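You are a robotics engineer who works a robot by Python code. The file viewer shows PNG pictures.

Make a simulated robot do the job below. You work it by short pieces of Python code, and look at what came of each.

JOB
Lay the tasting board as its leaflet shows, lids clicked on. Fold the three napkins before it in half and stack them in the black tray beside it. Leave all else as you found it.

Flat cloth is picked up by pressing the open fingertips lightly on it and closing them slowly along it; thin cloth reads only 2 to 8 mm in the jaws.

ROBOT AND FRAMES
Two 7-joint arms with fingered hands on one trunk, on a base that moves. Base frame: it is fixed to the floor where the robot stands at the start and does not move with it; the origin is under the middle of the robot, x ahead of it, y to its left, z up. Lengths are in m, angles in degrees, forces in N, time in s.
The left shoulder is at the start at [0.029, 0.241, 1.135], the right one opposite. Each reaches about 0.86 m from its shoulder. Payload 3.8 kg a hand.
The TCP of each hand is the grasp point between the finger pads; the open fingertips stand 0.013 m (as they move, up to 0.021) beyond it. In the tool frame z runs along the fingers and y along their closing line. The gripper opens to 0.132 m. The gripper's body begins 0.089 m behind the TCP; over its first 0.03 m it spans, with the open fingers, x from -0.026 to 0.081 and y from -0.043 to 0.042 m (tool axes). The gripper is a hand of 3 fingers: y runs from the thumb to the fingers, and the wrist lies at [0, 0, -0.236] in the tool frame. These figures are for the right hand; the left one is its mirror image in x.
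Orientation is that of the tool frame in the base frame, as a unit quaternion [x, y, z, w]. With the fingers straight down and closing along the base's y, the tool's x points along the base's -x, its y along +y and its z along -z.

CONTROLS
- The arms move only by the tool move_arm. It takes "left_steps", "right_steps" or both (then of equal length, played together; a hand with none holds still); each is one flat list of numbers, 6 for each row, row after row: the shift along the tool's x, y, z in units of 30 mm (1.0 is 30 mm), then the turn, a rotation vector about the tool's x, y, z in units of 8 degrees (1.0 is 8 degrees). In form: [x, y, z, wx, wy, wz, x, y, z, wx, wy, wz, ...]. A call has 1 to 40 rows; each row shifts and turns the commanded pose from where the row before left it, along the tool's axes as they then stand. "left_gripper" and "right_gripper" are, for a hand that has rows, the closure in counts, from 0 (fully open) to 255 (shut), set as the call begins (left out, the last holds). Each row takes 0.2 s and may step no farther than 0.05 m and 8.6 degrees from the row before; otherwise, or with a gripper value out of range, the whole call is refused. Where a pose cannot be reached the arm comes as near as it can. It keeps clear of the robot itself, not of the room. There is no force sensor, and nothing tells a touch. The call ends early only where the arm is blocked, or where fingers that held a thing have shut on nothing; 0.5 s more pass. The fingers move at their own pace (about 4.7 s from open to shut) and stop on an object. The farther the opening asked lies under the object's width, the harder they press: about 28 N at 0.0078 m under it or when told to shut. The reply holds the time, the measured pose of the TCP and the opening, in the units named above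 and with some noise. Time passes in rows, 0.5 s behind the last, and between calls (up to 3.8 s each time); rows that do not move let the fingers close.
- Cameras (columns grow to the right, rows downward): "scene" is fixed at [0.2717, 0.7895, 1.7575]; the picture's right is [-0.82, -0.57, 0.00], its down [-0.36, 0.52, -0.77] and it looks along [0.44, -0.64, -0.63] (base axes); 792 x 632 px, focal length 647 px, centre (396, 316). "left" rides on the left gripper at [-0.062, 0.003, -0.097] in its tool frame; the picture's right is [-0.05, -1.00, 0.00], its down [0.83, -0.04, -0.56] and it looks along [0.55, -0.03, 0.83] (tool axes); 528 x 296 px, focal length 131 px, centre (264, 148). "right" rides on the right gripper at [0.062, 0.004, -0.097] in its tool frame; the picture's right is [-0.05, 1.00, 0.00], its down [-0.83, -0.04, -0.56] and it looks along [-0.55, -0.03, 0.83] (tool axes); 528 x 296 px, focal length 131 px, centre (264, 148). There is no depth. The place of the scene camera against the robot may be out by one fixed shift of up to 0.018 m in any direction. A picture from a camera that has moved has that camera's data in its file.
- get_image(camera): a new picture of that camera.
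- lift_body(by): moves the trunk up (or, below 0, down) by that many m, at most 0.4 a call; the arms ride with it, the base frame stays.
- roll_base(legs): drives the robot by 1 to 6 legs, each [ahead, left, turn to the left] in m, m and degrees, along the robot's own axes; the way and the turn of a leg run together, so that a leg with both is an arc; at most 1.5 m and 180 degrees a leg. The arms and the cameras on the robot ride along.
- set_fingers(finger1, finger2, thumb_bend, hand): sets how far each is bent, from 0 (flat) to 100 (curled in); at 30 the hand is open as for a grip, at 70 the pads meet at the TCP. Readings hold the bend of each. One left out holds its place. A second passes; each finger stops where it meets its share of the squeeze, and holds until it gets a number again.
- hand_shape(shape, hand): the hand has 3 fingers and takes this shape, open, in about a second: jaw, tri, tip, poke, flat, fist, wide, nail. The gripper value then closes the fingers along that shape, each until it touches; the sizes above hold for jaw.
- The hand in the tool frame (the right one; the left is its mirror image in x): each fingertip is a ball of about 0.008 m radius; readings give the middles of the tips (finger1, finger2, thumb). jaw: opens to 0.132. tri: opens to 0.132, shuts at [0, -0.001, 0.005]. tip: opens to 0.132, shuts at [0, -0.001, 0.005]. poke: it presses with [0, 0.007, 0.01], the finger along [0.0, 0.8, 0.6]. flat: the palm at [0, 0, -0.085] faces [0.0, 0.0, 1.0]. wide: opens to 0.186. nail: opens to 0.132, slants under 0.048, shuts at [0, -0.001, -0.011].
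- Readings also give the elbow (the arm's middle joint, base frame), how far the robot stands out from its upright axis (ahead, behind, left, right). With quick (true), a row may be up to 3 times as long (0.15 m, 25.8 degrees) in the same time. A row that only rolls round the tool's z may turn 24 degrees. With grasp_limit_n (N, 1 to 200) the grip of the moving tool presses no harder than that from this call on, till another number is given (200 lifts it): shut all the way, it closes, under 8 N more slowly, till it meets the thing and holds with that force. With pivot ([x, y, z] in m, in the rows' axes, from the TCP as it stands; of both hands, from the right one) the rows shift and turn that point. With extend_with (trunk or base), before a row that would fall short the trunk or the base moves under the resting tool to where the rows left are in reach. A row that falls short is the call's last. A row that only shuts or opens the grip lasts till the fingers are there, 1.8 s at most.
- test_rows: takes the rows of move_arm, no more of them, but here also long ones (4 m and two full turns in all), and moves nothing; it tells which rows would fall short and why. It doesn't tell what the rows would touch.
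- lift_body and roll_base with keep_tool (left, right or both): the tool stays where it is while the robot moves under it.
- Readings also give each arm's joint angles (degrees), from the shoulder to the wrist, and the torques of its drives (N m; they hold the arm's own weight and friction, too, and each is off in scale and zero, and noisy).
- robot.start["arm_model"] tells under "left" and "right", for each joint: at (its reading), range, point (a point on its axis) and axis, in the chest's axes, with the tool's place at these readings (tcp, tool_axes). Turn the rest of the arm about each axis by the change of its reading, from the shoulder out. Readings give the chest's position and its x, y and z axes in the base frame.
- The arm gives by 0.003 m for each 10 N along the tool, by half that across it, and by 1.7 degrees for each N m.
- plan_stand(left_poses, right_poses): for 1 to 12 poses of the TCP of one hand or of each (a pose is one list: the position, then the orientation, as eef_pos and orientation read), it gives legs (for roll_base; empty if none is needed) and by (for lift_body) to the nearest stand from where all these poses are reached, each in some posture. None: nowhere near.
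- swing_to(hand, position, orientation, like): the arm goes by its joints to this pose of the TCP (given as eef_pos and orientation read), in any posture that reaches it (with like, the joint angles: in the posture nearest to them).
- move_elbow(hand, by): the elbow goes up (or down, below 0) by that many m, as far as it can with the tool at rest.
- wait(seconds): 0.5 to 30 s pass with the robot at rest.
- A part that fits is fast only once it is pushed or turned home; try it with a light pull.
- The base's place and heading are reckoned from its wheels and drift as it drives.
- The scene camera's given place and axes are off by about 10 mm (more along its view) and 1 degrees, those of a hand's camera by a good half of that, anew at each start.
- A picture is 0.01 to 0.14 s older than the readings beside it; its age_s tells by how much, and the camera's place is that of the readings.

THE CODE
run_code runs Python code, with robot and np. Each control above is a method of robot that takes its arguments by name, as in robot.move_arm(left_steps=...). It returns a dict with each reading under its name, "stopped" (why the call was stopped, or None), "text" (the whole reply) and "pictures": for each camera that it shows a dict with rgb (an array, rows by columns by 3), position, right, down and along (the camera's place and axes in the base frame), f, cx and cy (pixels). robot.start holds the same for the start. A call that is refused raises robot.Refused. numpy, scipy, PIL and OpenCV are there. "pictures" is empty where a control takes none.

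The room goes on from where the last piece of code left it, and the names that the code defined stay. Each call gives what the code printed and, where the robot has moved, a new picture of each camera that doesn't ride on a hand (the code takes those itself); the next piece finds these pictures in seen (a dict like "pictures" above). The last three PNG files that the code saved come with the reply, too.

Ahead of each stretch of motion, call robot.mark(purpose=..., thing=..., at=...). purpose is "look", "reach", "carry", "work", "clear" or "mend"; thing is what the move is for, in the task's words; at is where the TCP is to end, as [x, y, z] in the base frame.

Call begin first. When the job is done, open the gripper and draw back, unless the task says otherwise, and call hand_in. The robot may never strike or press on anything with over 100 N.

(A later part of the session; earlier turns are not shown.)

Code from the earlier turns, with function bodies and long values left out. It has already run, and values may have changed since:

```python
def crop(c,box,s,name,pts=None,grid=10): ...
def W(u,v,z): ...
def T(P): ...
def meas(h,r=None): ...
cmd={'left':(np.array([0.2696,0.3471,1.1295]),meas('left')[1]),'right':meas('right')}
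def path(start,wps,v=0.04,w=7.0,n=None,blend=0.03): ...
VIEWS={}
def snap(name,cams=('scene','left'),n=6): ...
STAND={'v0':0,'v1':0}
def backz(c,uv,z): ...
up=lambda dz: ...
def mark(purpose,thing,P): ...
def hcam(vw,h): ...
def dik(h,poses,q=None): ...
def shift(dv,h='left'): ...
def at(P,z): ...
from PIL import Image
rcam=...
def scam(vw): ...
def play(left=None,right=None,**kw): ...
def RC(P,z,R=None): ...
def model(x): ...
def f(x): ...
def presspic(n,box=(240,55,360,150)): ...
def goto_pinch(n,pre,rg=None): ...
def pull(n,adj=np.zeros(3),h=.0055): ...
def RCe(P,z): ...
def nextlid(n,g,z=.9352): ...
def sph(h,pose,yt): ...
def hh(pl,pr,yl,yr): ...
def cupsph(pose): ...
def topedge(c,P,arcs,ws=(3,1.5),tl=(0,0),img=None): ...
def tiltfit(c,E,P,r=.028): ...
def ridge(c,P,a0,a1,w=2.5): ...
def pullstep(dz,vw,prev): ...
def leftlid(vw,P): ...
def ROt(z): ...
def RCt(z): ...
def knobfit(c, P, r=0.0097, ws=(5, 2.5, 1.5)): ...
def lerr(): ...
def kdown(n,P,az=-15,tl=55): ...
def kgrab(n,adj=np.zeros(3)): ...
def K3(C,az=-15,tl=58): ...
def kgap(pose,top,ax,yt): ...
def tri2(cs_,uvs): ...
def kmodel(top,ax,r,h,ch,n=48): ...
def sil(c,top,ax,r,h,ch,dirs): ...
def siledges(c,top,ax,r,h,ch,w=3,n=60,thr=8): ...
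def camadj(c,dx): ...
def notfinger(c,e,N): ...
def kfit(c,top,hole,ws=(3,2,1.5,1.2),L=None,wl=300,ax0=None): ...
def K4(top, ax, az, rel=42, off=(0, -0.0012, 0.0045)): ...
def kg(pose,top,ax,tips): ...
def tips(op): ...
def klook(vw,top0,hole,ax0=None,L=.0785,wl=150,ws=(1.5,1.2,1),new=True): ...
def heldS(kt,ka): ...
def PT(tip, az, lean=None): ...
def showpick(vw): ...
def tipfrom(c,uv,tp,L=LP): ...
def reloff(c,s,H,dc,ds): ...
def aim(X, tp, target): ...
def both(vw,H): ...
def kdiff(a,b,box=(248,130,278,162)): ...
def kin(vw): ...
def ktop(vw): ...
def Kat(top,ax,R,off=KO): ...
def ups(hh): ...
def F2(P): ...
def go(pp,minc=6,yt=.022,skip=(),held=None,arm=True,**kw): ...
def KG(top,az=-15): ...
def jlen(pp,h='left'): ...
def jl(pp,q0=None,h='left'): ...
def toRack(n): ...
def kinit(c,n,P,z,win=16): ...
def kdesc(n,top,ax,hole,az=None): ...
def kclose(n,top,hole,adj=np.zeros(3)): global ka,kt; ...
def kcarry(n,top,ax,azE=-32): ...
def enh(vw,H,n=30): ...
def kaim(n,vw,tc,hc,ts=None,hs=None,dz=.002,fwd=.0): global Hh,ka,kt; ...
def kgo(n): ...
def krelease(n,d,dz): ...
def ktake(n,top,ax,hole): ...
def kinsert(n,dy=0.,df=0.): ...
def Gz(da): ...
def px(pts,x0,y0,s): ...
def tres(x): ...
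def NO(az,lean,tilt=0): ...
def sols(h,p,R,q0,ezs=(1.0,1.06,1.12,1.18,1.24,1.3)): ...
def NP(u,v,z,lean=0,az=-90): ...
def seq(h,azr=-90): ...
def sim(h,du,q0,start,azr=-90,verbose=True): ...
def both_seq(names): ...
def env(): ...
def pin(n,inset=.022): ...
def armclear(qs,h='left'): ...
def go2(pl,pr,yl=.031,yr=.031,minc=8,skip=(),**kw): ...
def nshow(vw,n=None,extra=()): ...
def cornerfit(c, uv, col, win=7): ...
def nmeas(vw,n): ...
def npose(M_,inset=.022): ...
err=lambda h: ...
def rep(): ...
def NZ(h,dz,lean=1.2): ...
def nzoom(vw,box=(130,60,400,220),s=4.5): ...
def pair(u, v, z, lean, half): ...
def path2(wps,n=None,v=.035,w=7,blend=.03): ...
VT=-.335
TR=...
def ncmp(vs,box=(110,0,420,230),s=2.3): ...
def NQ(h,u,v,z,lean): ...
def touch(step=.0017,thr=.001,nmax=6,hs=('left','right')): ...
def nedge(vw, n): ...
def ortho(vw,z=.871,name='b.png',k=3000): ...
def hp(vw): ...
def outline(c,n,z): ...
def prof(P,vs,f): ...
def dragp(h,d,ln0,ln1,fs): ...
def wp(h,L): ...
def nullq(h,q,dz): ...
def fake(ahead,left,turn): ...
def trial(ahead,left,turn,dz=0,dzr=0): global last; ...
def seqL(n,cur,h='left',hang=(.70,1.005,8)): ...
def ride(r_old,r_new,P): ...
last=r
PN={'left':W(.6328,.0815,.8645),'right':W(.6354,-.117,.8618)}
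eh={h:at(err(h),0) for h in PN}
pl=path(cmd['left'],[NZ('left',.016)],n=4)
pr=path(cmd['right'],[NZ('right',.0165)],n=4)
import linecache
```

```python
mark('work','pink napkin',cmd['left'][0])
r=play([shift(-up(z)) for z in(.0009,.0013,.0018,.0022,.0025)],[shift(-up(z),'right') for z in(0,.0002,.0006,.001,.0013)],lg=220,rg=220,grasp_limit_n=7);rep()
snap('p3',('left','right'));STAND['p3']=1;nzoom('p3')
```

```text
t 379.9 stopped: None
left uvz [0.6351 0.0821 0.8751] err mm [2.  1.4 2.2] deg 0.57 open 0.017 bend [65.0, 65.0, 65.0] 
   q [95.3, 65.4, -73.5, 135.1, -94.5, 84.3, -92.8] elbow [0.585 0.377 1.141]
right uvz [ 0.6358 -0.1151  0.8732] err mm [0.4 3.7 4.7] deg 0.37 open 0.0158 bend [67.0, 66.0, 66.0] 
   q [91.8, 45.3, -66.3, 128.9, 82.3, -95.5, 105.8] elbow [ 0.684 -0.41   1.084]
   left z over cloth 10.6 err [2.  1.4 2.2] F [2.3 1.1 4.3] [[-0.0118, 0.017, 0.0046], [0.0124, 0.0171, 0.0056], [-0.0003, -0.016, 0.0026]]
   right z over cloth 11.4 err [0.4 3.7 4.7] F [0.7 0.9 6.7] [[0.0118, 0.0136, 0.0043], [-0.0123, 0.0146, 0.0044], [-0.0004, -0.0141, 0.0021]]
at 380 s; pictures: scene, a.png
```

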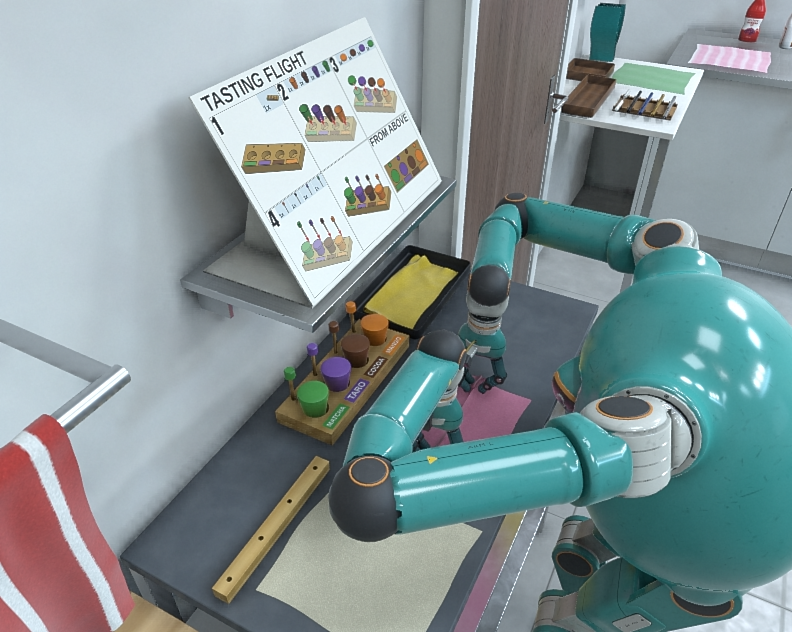

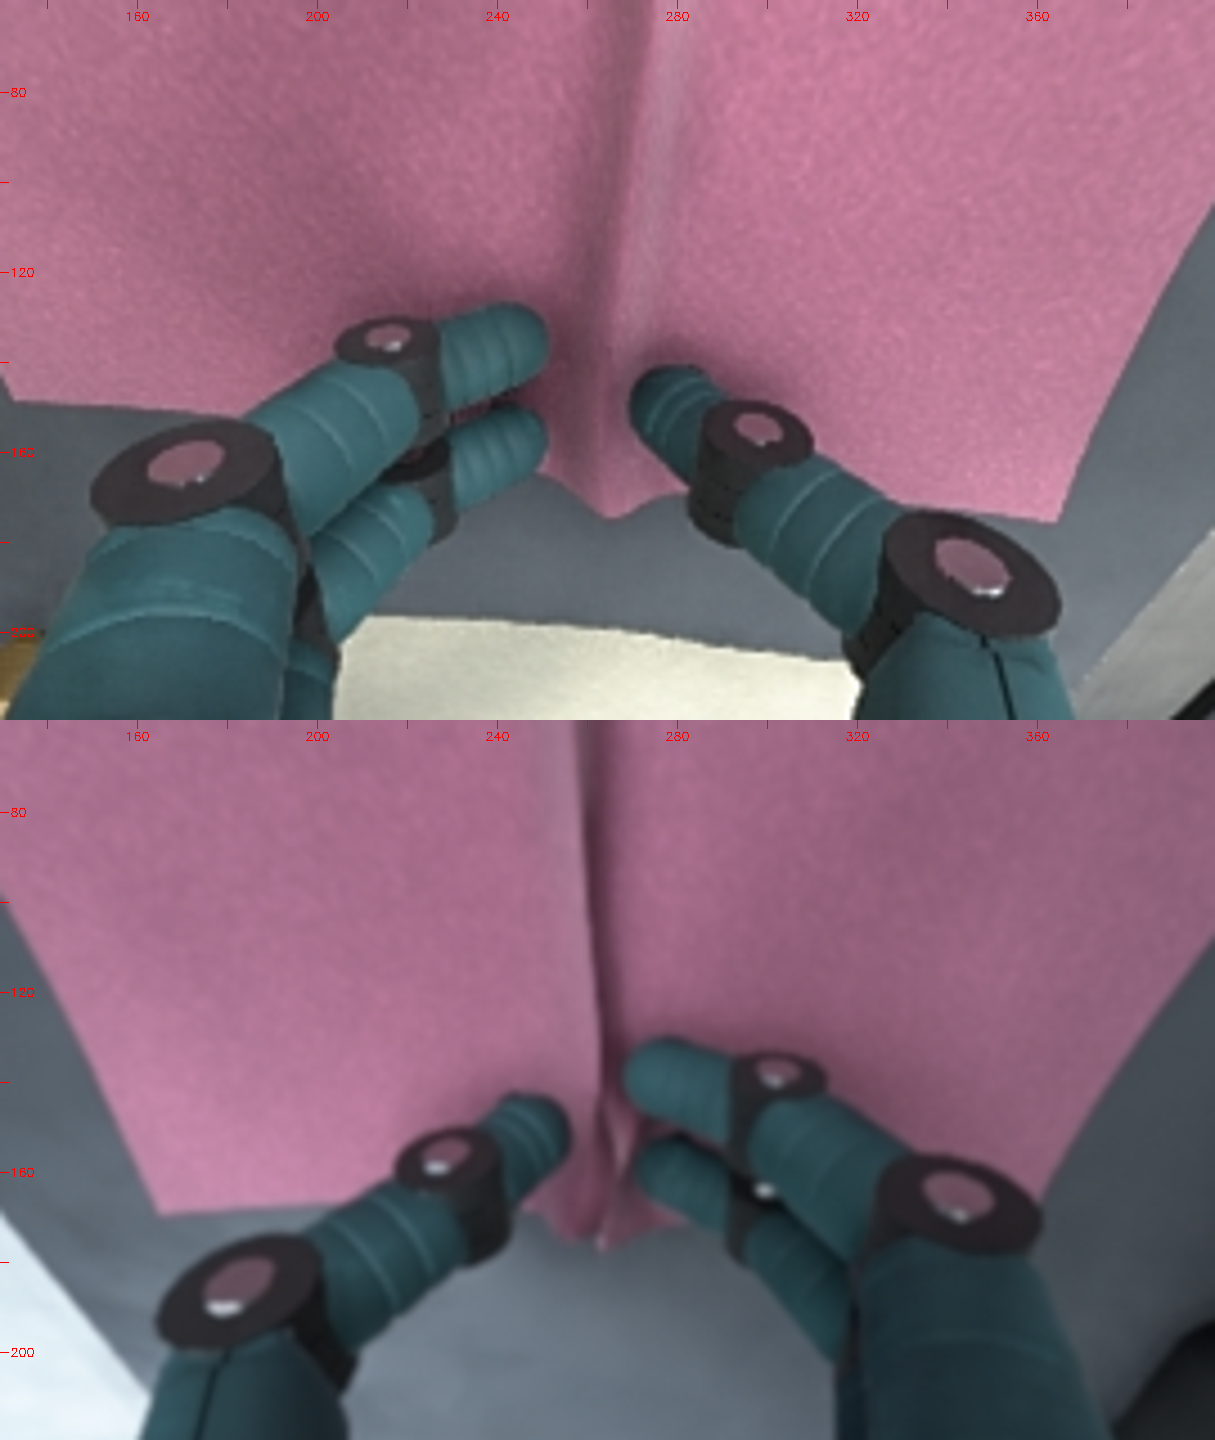

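```python
r=play([shift(up(z)) for z in(-.0002,0,.0005,.001,.0015)],[shift(up(z),'right') for z in(0,.0004,.001,.0017,.0022)],lg=255,rg=255,grasp_limit_n=20);rep()
snap('p4',('left','right'),n=4);STAND['p4']=1
zs=(.003,.008,.015,.022,.026)
r=play([shift(up(z)) for z in zs],[shift(up(z),'right') for z in zs]);rep()
snap('p5',('scene','left','right'),n=6);STAND['p5']=1
ncmp(['p4','p5'],box=(130,50,400,210),s=2.7)
```

```text
t 382.6 stopped: None
left uvz [0.6344 0.0814 0.8756] err mm [1.3 0.7 1.2] deg 0.63 open 0.0005 bend [71.0, 72.0, 68.0] 
   q [95.4, 65.5, -73.4, 135.3, -94.4, 84.2, -92.6] elbow [0.584 0.377 1.141]
right uvz [ 0.6356 -0.1144  0.8739] err mm [0.1 4.3 3.2] deg 0.45 open 0.0055 bend [71.0, 71.0, 70.0] 
   q [91.9, 45.3, -66.2, 128.9, 82.4, -95.5, 105.9] elbow [ 0.684 -0.41   1.084]
   left z over cloth 11.1 err [1.3 0.7 1.2] F [ 0.5 -1.7  4.4] [[-0.0119, 0.0044, 0.0053], [0.0129, 0.0029, 0.0043], [-0.0007, -0.0119, 0.0029]]
   right z over cloth 12.1 err [0.1 4.3 3.2] F [1.6 2.6 0.8] [[0.0122, 0.0063, 0.0043], [-0.0118, 0.0083, 0.0027], [-0.0002, -0.0052, 0.0013]]
t 384.1 stopped: None
left uvz [0.6334 0.0815 0.9004] err mm [0.3 0.8 0. ] deg 0.53 open 0.0 bend [71.0, 72.0, 68.0] 
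   q [97.9, 66.4, -71.0, 135.6, -89.9, 86.0, -92.8] elbow [0.583 0.377 1.155]
right uvz [ 0.6359 -0.115   0.8995] err mm [0.5 3.8 2.8] deg 0.39 open 0.0035 bend [71.0, 70.0, 71.0] 
   q [94.4, 45.8, -63.6, 129.1, 86.6, -97.2, 106.5] elbow [ 0.687 -0.408  1.1  ]
   left z over cloth 35.9 err [0.3 0.8 0. ] F [-0.1 -1.4  1. ] [[-0.0119, 0.0044, 0.0053], [0.0129, 0.0029, 0.0043], [-0.0001, -0.01, 0.002]]
   right z over cloth 37.7 err [0.5 3.8 2.8] F [ 0.7  0.5 -0.7] [[0.0122, 0.0063, 0.0043], [-0.0118, 0.0072, 0.0039], [-0.0002, -0.0052, 0.0013]]
at 384 s; pictures: scene, a.png
```

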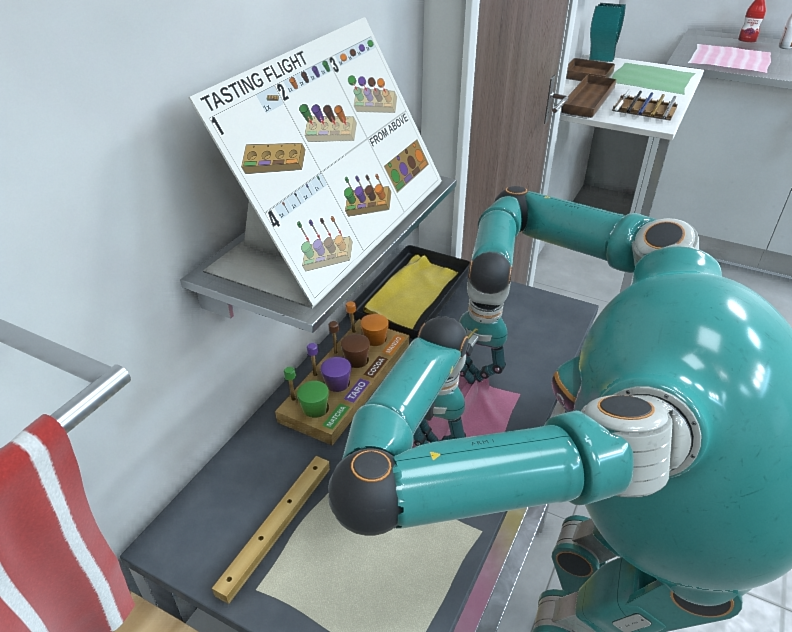

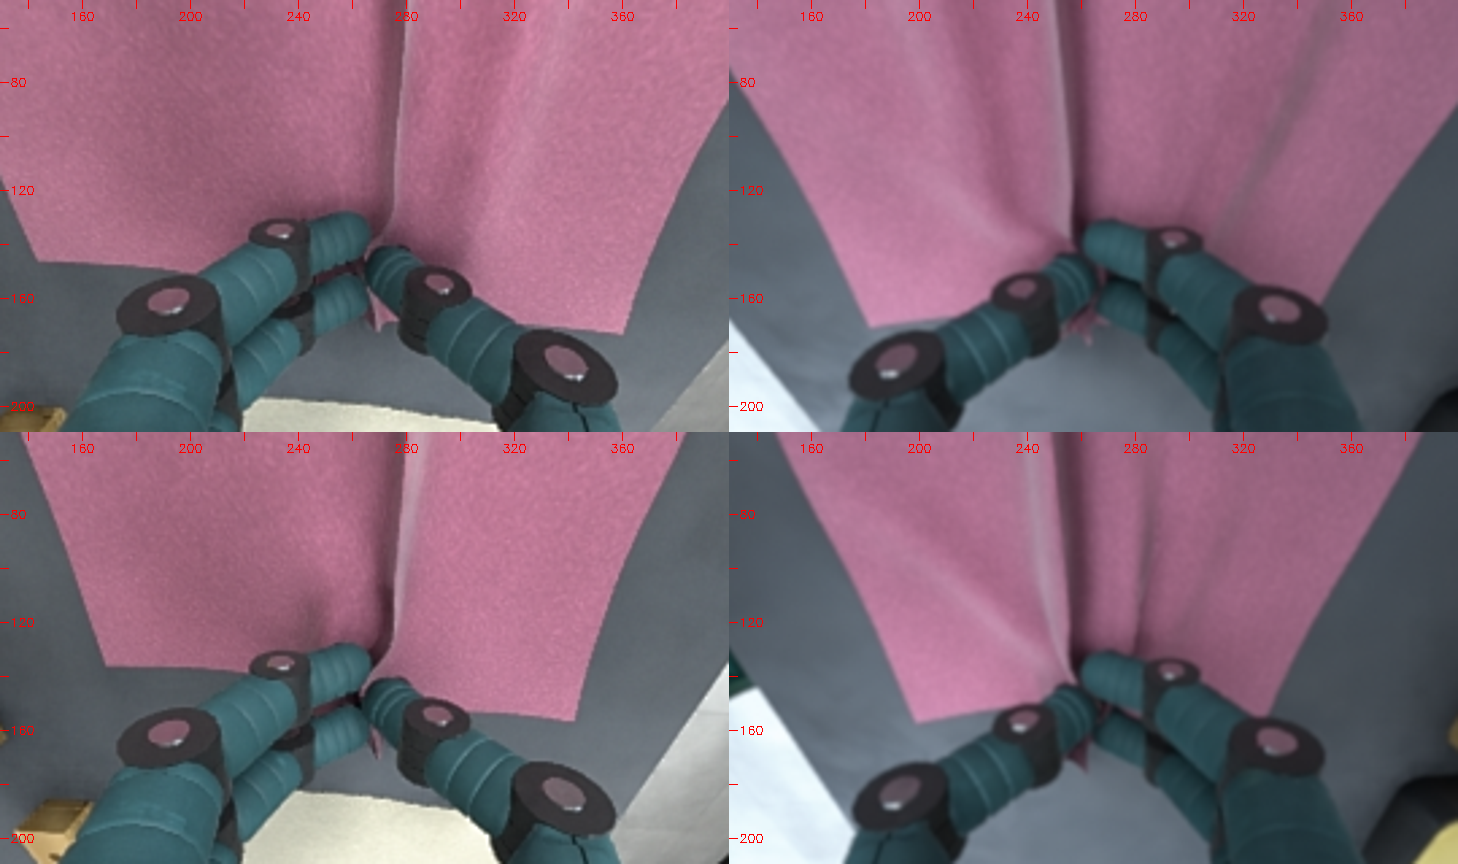

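```python
for vw,pts in(('p4',{'left':[(143.5,146),(360.5,173)],'right':[(181,170)]}),('p5',{'left':[(168.8,136),(342.3,156.5)],'right':[(199,157),(329,155)]})):
    for h in pts:
        c=hcam(vw,h);z=.8646 if h=='left' else .8618
        uv=np.array([cornerfit(c,np.array(p,float),'pink') if (h,p)!=('right',(329,155)) else p for p in pts[h]]);X=T(backz(c,uv,z));print(vw,h,X.round(4).tolist(),'hand',T(meas(h,VIEWS[vw]['r'])[0]).round(4),X[:,0].mean().round(4))
OFF={'left':W(.0005,-.0006,-.0006),'right':W(.003,-.0045,-.004)}
l_,r_=T(cmd['left'][0]-OFF['left']),T(cmd['right'][0]-OFF['right']);print(l_,r_)
HALF=(l_[1]-r_[1])/2-.0008;vm=(l_[1]+r_[1])/2;print(HALF,vm)
L_,R_=path2([(.634,vm,.93,1.2),(.645,vm-.01,1.003,2),(.68,-.18,1.005,3),(.70,VT,1.005,8)],v=.028)
go2(L_,R_,yl=.009,yr=.009,dry=True);r=play(L_,R_,test=True)
```

```text
p4 left [[0.7503, 0.0914, 0.8646], [0.5278, 0.1111, 0.8646]] hand [0.6344 0.0814 0.8756] 0.6391
p4 right [[0.5464, -0.1402, 0.8618]] hand [ 0.6356 -0.1144  0.8739] 0.5464
p5 left [[0.7401, 0.0927, 0.8646], [0.5356, 0.1088, 0.8646]] hand [0.6334 0.0815 0.9004] 0.6378
p5 right [[0.5544, -0.1434, 0.8618], [0.7188, -0.1516, 0.8618]] hand [ 0.6359 -0.115   0.8995] 0.6366
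[0.6326 0.0813 0.901 ] [ 0.6324 -0.1143  0.9007]
0.09696496386142256 -0.016495085854866275
  pred q [127.  12. -72.  79. -84.  92. -89.] elbow [0.646 0.059 1.22 ]
  clear 17 rows [(42, 'shelf', 17), (122, 'rail', 4), (124, 'trayN', 17)]
  pred q [ 71. 115. -41. 126. 108. -81.  42.] elbow [ 0.425 -0.613  1.246]
  clear 17 rows [(50, 'shelf', 10), (126, 'trayN', 17), (130, 'trayR', 17)]
  hand-hand 23 
  L {'n': 17, 'sum': 203, 'mx': 5, 'lim': 8, 'q': [127, 12, -72, 79, -84, 92, -89], 'ez': (1.162, 1.22), 'el': [0.65, 0.06, 1.22]} 
  R {'n': 17, 'sum': 259, 'mx': 6, 'lim': 11, 'q': [72, 114, -42, 126, 107, -81, 42], 'ez': (1.106, 1.242), 'el': [0.43, -0.61, 1.24]}
17 rows: every row is in reach
left fingertips at the last pose, as now bent (base frame): [[0.727, -0.171, 1.0], [0.724, -0.147, 1.001], [0.712, -0.16, 1.0]]
right fingertips at the last pose, as now bent (base frame): [[0.753, -0.341, 0.998], [0.757, -0.365, 0.998], [0.742, -0.354, 1.0]]
at 384 s; pictures: scene
```

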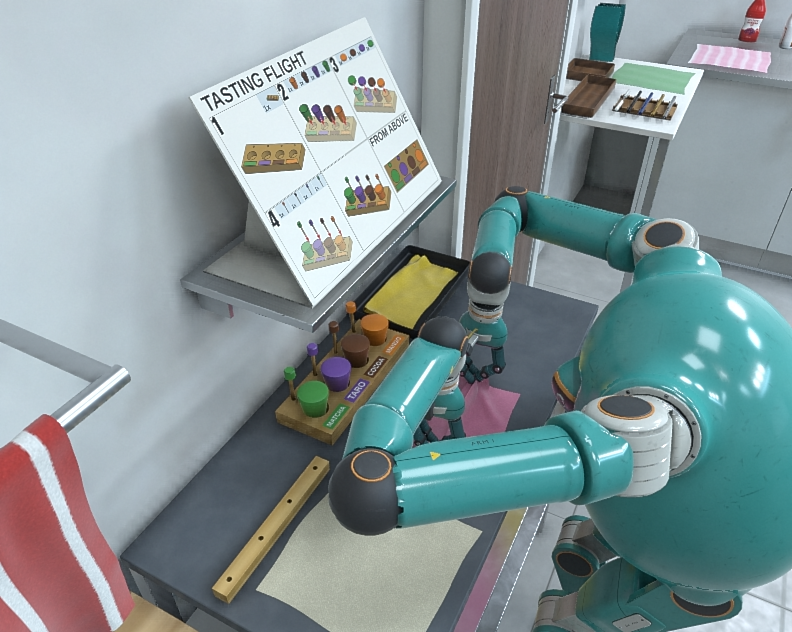

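```python
mark('work','pink napkin',pair(.645,vm-.01,1.003,2,HALF)[0][0])
L1,R1=path2([(.634,vm,.93,1.2),(.645,vm-.008,1.005,2)],v=.02)
r=go2(L1,R1,yl=.009,yr=.009,minc=15)
snap('p6',('scene','left','right'),n=6);STAND['p6']=1
nshow('p6');crop(scam('p6'),(380,300,560,480),5,'b.png');
```

```text
pred q [110.  67. -63. 129. -73.  94. -95.] elbow [0.585 0.365 1.21 ]
  clear 7 rows [(75, 'shelf', 7), (118, 'rail', 7), (129, 'board', 1)]
  pred q [ 105.   49.  -54.  126.  102. -104.  106.] elbow [ 0.687 -0.41   1.165]
  clear 7 rows [(49, 'shelf', 7), (131, 'board', 1), (132, 'trayL', 1)]
  hand-hand 23 
  L {'n': 7, 'sum': 53, 'mx': 3, 'lim': 8, 'q': [110, 67, -63, 129, -73, 94, -95], 'ez': (1.16, 1.21), 'el': [0.58, 0.36, 1.21]} 
  R {'n': 7, 'sum': 50, 'mx': 2, 'lim': 11, 'q': [104, 50, -54, 126, 102, -104, 105], 'ez': (1.104, 1.163), 'el': [0.69, -0.41, 1.16]}
t 386.1 stopped: None
left uvz [0.6452 0.0726 1.0036] err mm [-0.3  0.8 -0.8] deg 0.18 open 0.0 bend [71.0, 72.0, 68.0] 
   q [110.1, 67.2, -64.2, 129.8, -73.7, 93.3, -95.3] elbow [0.583 0.365 1.213]
right uvz [ 0.648  -0.1233  1.003 ] err mm [-0.   2.7  2. ] deg 0.33 open 0.0025 bend [71.0, 71.0, 71.0] 
   q [107.2, 51.0, -57.8, 125.4, 102.9, -100.2, 103.8] elbow [ 0.684 -0.415  1.18 ]
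at 387 s; pictures: scene, a.png, b.png
```

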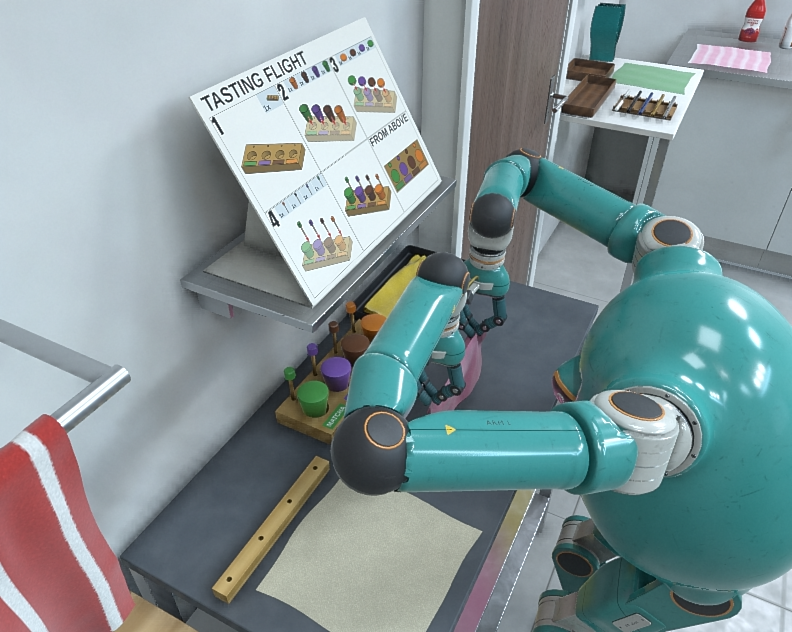

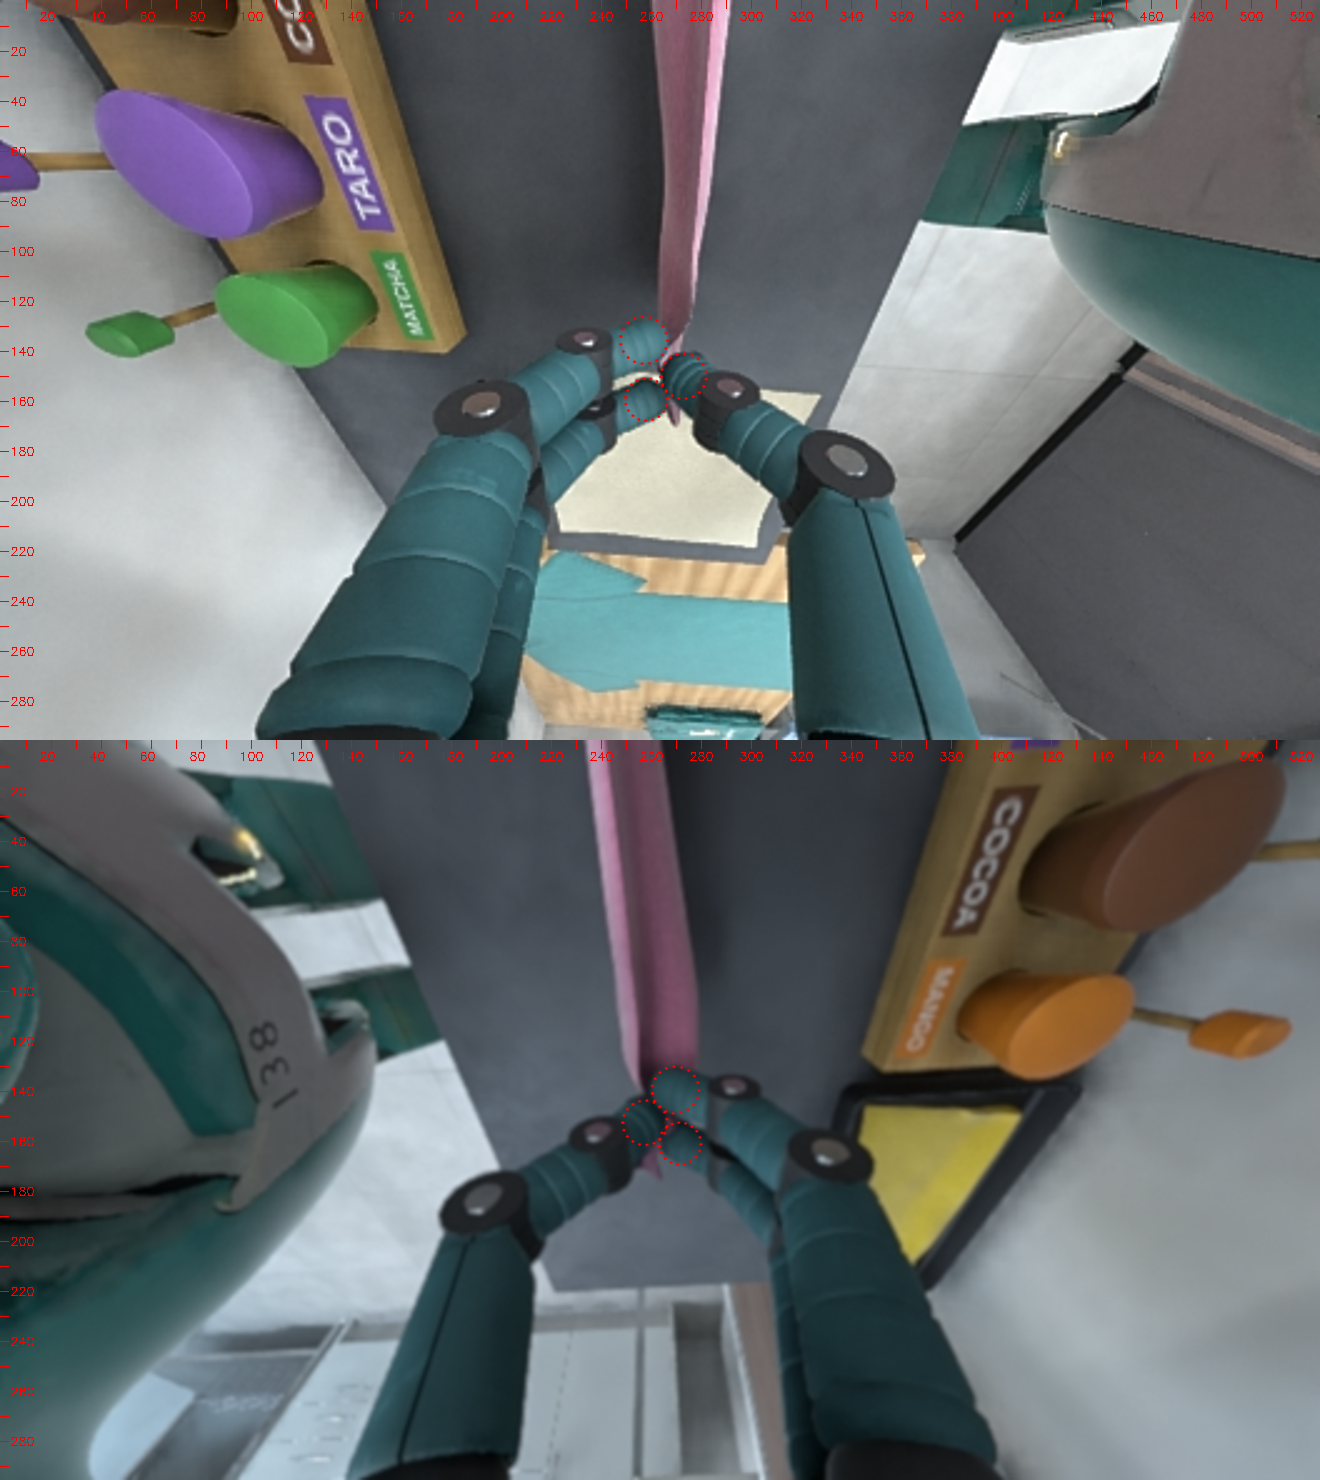

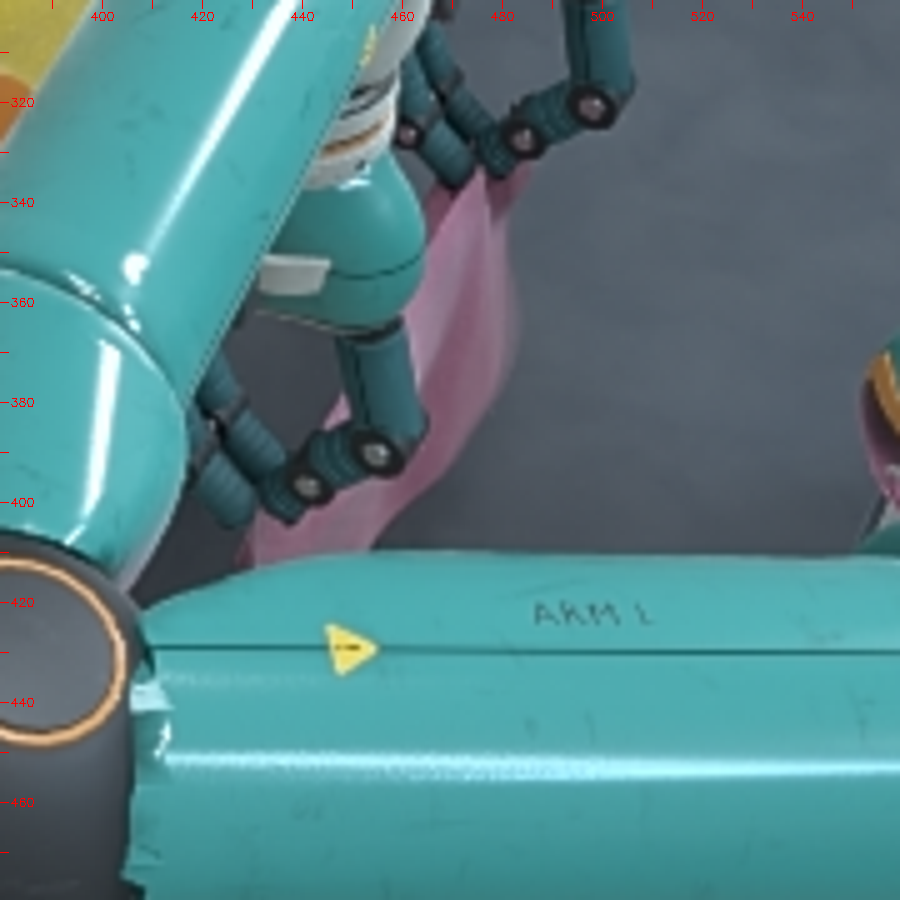

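```python
VP=-.336
wps=[(.675,-.17,1.005,3),(.70,VP+.01,1.0,10),(.735,VP,.98,19),(.80,VP,.962,28),(.862,VP,.953,35)]
L_,R_=path2(wps,v=.026)
go2(L_,R_,yl=.009,yr=.009,dry=True);r=play(L_,R_,test=True)
for (q,J),p_ in zip(dik('left',L_),L_):print(T(p_[0]).round(3),q.round(0),T(J[3]).round(3),T(J[5]).round(3),armclear([(q,J)]))
```

```text
pred q [ 124.    8.  -87.   68. -110.   76.  -92.] elbow [0.647 0.045 1.192]
  clear 20 rows [(24, 'shelf', 19), (48, 'trayN', 18), (59, 'trayL', 20)]
  pred q [ 72. 100. -54. 118.  71. -57.  53.] elbow [ 0.488 -0.613  1.19 ]
  clear 20 rows [(48, 'trayN', 18), (53, 'shelf', 6), (55, 'trayR', 20)]
  hand-hand 23 
  L {'n': 20, 'sum': 237, 'mx': 5, 'lim': 14, 'q': [124, 8, -87, 68, -110, 76, -92], 'ez': (1.192, 1.222), 'el': [0.65, 0.04, 1.19]} 
  R {'n': 20, 'sum': 301, 'mx': 6, 'lim': 11, 'q': [72, 99, -55, 117, 70, -56, 53], 'ez': (1.178, 1.241), 'el': [0.49, -0.61, 1.19]}
20 rows: every row is in reach
left fingertips at the last pose, as now bent (base frame): [[0.89, -0.155, 0.952], [0.886, -0.131, 0.952], [0.877, -0.144, 0.945]]
right fingertips at the last pose, as now bent (base frame): [[0.914, -0.324, 0.949], [0.918, -0.348, 0.95], [0.905, -0.337, 0.945]]
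[0.648 0.061 1.004] [111.  65. -65. 128. -74.  93. -94.] [0.592 0.354 1.213] [0.639 0.06  1.241] 74
[0.652 0.039 1.004] [112.  60. -66. 126. -75.  93. -92.] [0.607 0.335 1.213] [0.643 0.039 1.241] 70
[0.657 0.014 1.004] [114.  56. -66. 123. -76.  94. -90.] [0.621 0.311 1.214] [0.648 0.014 1.241] 65
[ 0.663 -0.011  1.004] [115.  51. -67. 120. -76.  93. -88.] [0.634 0.286 1.215] [ 0.652 -0.011  1.24 ] 61
[ 0.668 -0.036  1.004] [116.  46. -68. 116. -77.  93. -87.] [0.644 0.261 1.215] [ 0.657 -0.037  1.24 ] 56
[ 0.673 -0.062  1.004] [118.  42. -69. 112. -78.  93. -86.] [0.651 0.236 1.216] [ 0.661 -0.062  1.24 ] 51
[ 0.678 -0.087  1.004] [119.  37. -70. 109. -79.  93. -86.] [0.656 0.211 1.218] [ 0.662 -0.087  1.24 ] 46
[ 0.682 -0.112  1.003] [120.  33. -71. 105. -80.  93. -85.] [0.66  0.186 1.219] [ 0.662 -0.112  1.239] 42
[ 0.686 -0.138  1.002] [122.  29. -71. 101. -82.  92. -85.] [0.661 0.161 1.22 ] [ 0.662 -0.138  1.237] 41
[ 0.69  -0.163  1.002] [123.  25. -72.  97. -83.  92. -85.] [0.66  0.136 1.221] [ 0.661 -0.163  1.236] 42
[ 0.694 -0.188  1.001] [124.  20. -73.  92. -84.  92. -85.] [0.657 0.11  1.222] [ 0.66  -0.188  1.235] 45
[ 0.698 -0.214  1.   ] [126.  16. -73.  87. -85.  91. -86.] [0.652 0.085 1.222] [ 0.66  -0.214  1.233] 50
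[ 0.71  -0.231  0.994] [127.  13. -75.  83. -88.  90. -86.] [0.648 0.068 1.221] [ 0.659 -0.231  1.225] 54
[ 0.731 -0.238  0.983] [127.  12. -77.  82. -93.  88. -86.] [0.647 0.061 1.219] [ 0.66  -0.238  1.208] 53
[ 0.754 -0.24   0.974] [127.  11. -80.  81. -97.  86. -87.] [0.647 0.058 1.215] [ 0.667 -0.24   1.194] 47
[ 0.779 -0.24   0.967] [ 126.   11.  -82.   79. -101.   83.  -88.] [0.647 0.056 1.21 ] [ 0.679 -0.24   1.182] 38
[ 0.804 -0.24   0.962] [ 126.   10.  -84.   76. -104.   81.  -89.] [0.648 0.054 1.205] [ 0.692 -0.24   1.17 ] 31
[ 0.829 -0.24   0.957] [ 125.    9.  -85.   73. -107.   79.  -90.] [0.647 0.051 1.2  ] [ 0.707 -0.24   1.159] 26
[ 0.851 -0.24   0.954] [ 124.    8.  -87.   69. -109.   77.  -92.] [0.647 0.047 1.195] [ 0.72  -0.24   1.151] 24
[ 0.862 -0.24   0.952] [ 124.    8.  -87.   68. -110.   76.  -92.] [0.647 0.045 1.192] [ 0.727 -0.24   1.146] 24
at 387 s; pictures: scene
```

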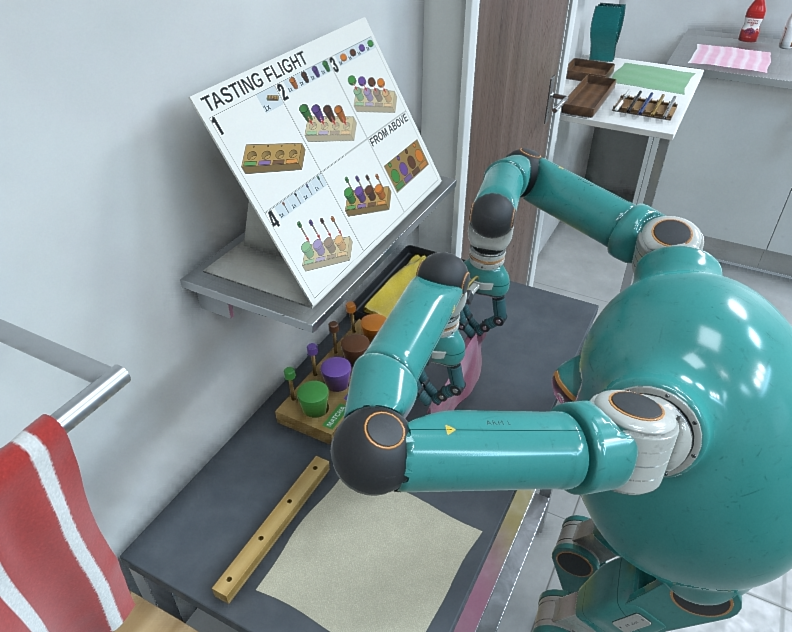

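```python
mark('carry','pink napkin',pair(.905,VP,.908,39,HALF)[0][0])
r=go2(L_,R_,yl=.009,yr=.009,minc=15);print(r['stopped'])
snap('p7',('scene','left','right'),n=6);STAND['p7']=1;nshow('p7',extra=TR)
crop(scam('p7'),(340,200,520,380),5,'b.png');
```

```text
pred q [ 124.    8.  -87.   68. -110.   76.  -92.] elbow [0.647 0.045 1.192]
  clear 20 rows [(24, 'shelf', 19), (48, 'trayN', 18), (59, 'trayL', 20)]
  pred q [ 72. 100. -54. 118.  71. -57.  53.] elbow [ 0.488 -0.613  1.19 ]
  clear 20 rows [(48, 'trayN', 18), (53, 'shelf', 6), (55, 'trayR', 20)]
  hand-hand 23 
  L {'n': 20, 'sum': 237, 'mx': 5, 'lim': 14, 'q': [124, 8, -87, 68, -110, 76, -92], 'ez': (1.192, 1.222), 'el': [0.65, 0.04, 1.19]} 
  R {'n': 20, 'sum': 301, 'mx': 6, 'lim': 11, 'q': [72, 99, -55, 117, 70, -56, 53], 'ez': (1.178, 1.241), 'el': [0.49, -0.61, 1.19]}
t 391.8 stopped: None
left uvz [ 0.861  -0.2406  0.9531] err mm [-1.5 -1.   0.7] deg 0.10 open 0.0 bend [72.0, 72.0, 68.0] 
   q [124.0, 7.7, -87.0, 67.9, -110.6, 76.0, -92.2] elbow [0.647 0.044 1.192]
right uvz [ 0.8649 -0.4358  0.9492] err mm [-0.1  1.6  0.2] deg 0.46 open 0.0022 bend [71.0, 71.0, 71.0] 
   q [73.0, 99.3, -55.6, 116.9, 70.8, -56.4, 52.1] elbow [ 0.493 -0.612  1.188]
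None
at 392 s; pictures: scene, a.png, b.png
```

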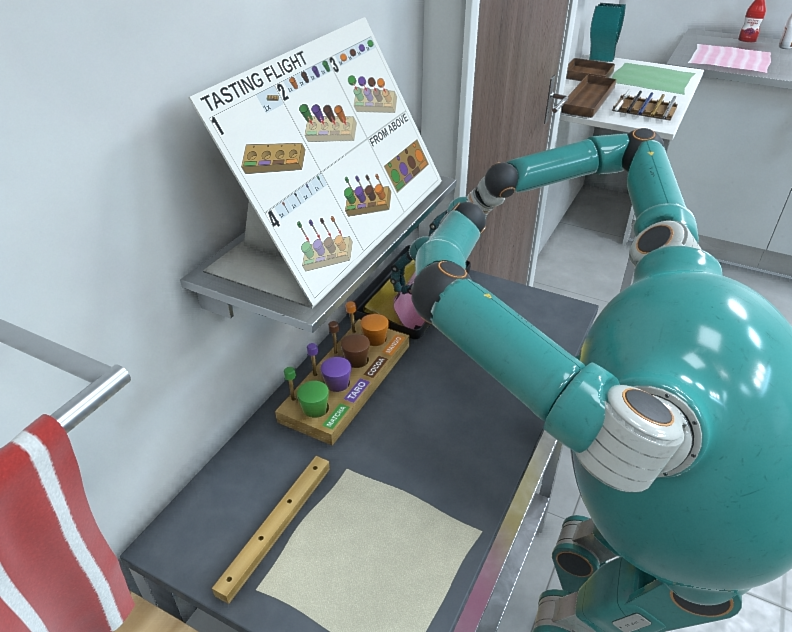

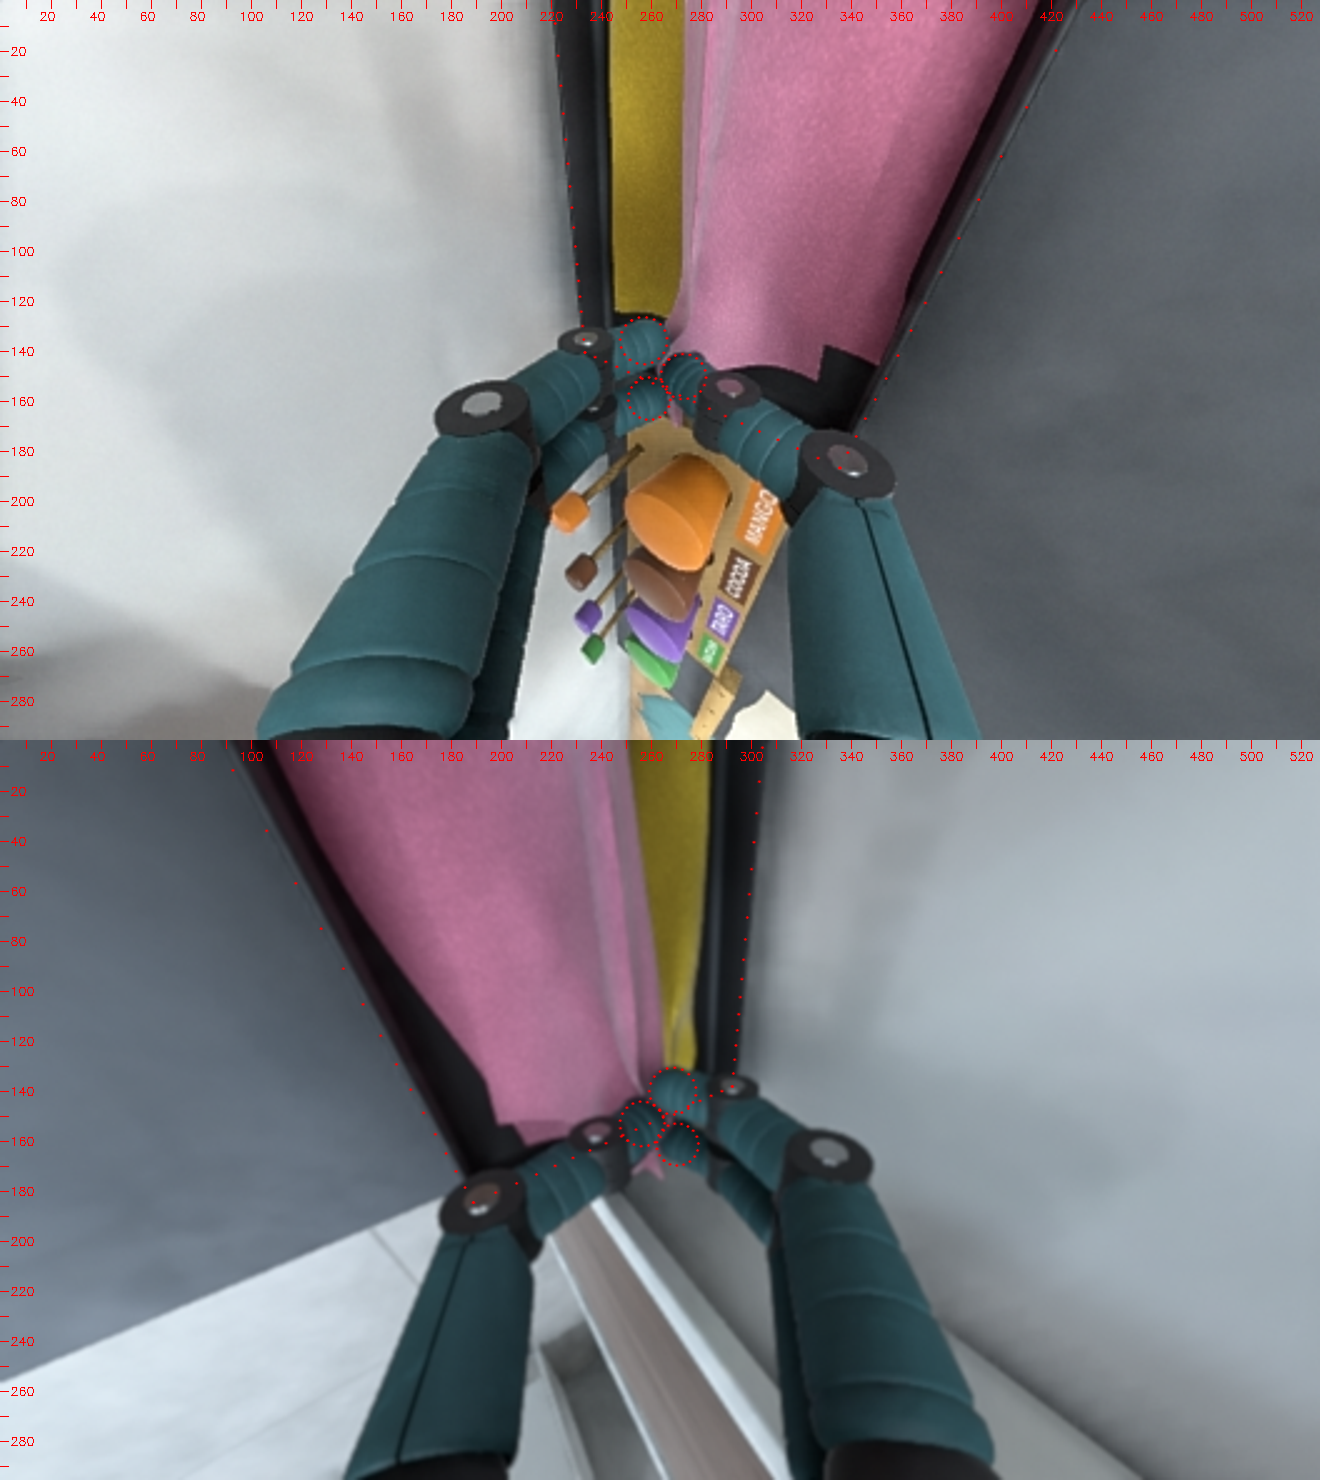

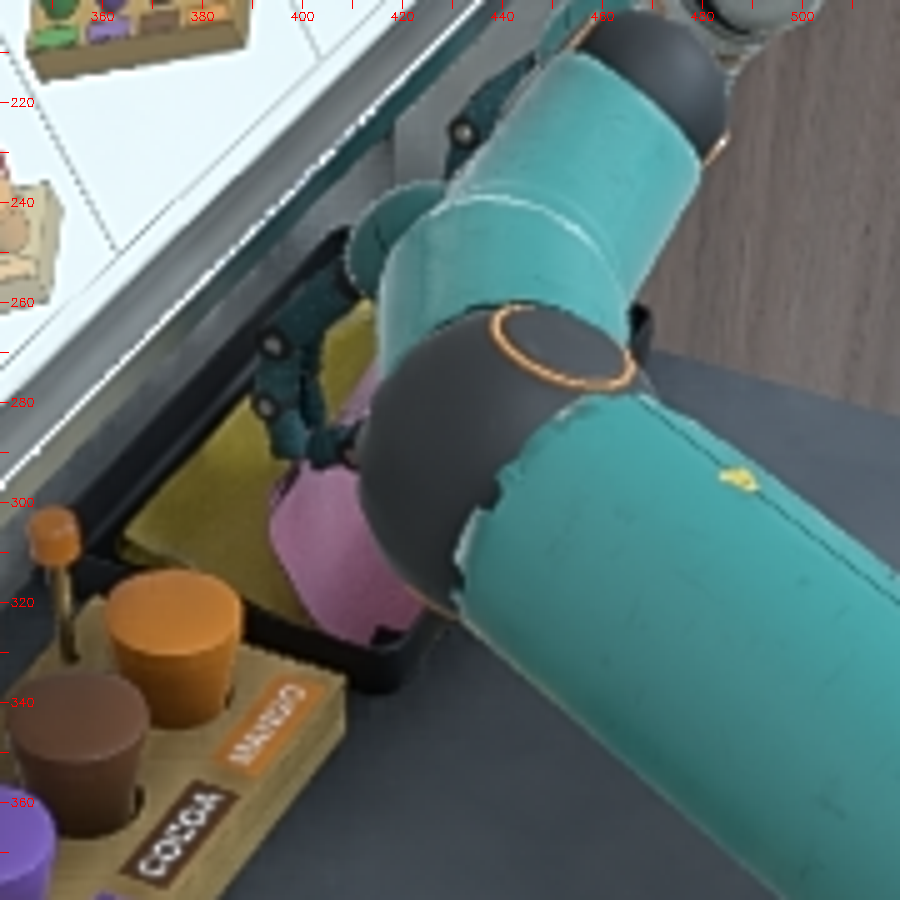

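```python
Image.fromarray(np.hstack([crop(VIEWS['p7']['left'],(270,70,400,190),6,'a.png',grid=10),crop(VIEWS['p7']['right'],(150,70,280,190),6,'a.png',grid=10)])).save('a.png')
c=hcam('p7','left');rc=rcam('p7');s=scam('p7')
for cc,uvs in((c,[(327,154),(328.5,138),(350.5,146),(363,112),(382,65),(412,0)]),(rc,[(198,153.5),(210,162),(194,137),(165,100),(140,60),(113,10)])):
    for uv in uvs:print(uv,[T(backz(cc,np.array([uv],float),z)[0]).round(3).tolist() for z in(.872,.88)])
ortho('p7');
```

```text
(327, 154) [[0.816, -0.212, 0.872], [0.815, -0.217, 0.88]]
(328.5, 138) [[0.82, -0.233, 0.872], [0.82, -0.237, 0.88]]
(350.5, 146) [[0.796, -0.232, 0.872], [0.797, -0.236, 0.88]]
(363, 112) [[0.8, -0.27, 0.872], [0.8, -0.271, 0.88]]
(382, 65) [[0.802, -0.308, 0.872], [0.802, -0.308, 0.88]]
(412, 0) [[0.802, -0.344, 0.872], [0.802, -0.343, 0.88]]
(198, 153.5) [[0.816, -0.461, 0.872], [0.816, -0.456, 0.88]]
(210, 162) [[0.826, -0.48, 0.872], [0.825, -0.474, 0.88]]
(194, 137) [[0.819, -0.438, 0.872], [0.818, -0.434, 0.88]]
(165, 100) [[0.807, -0.394, 0.872], [0.807, -0.392, 0.88]]
(140, 60) [[0.803, -0.362, 0.872], [0.803, -0.362, 0.88]]
(113, 10) [[0.802, -0.334, 0.872], [0.802, -0.336, 0.88]]
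at 392 s; pictures: a.png, b.png
```

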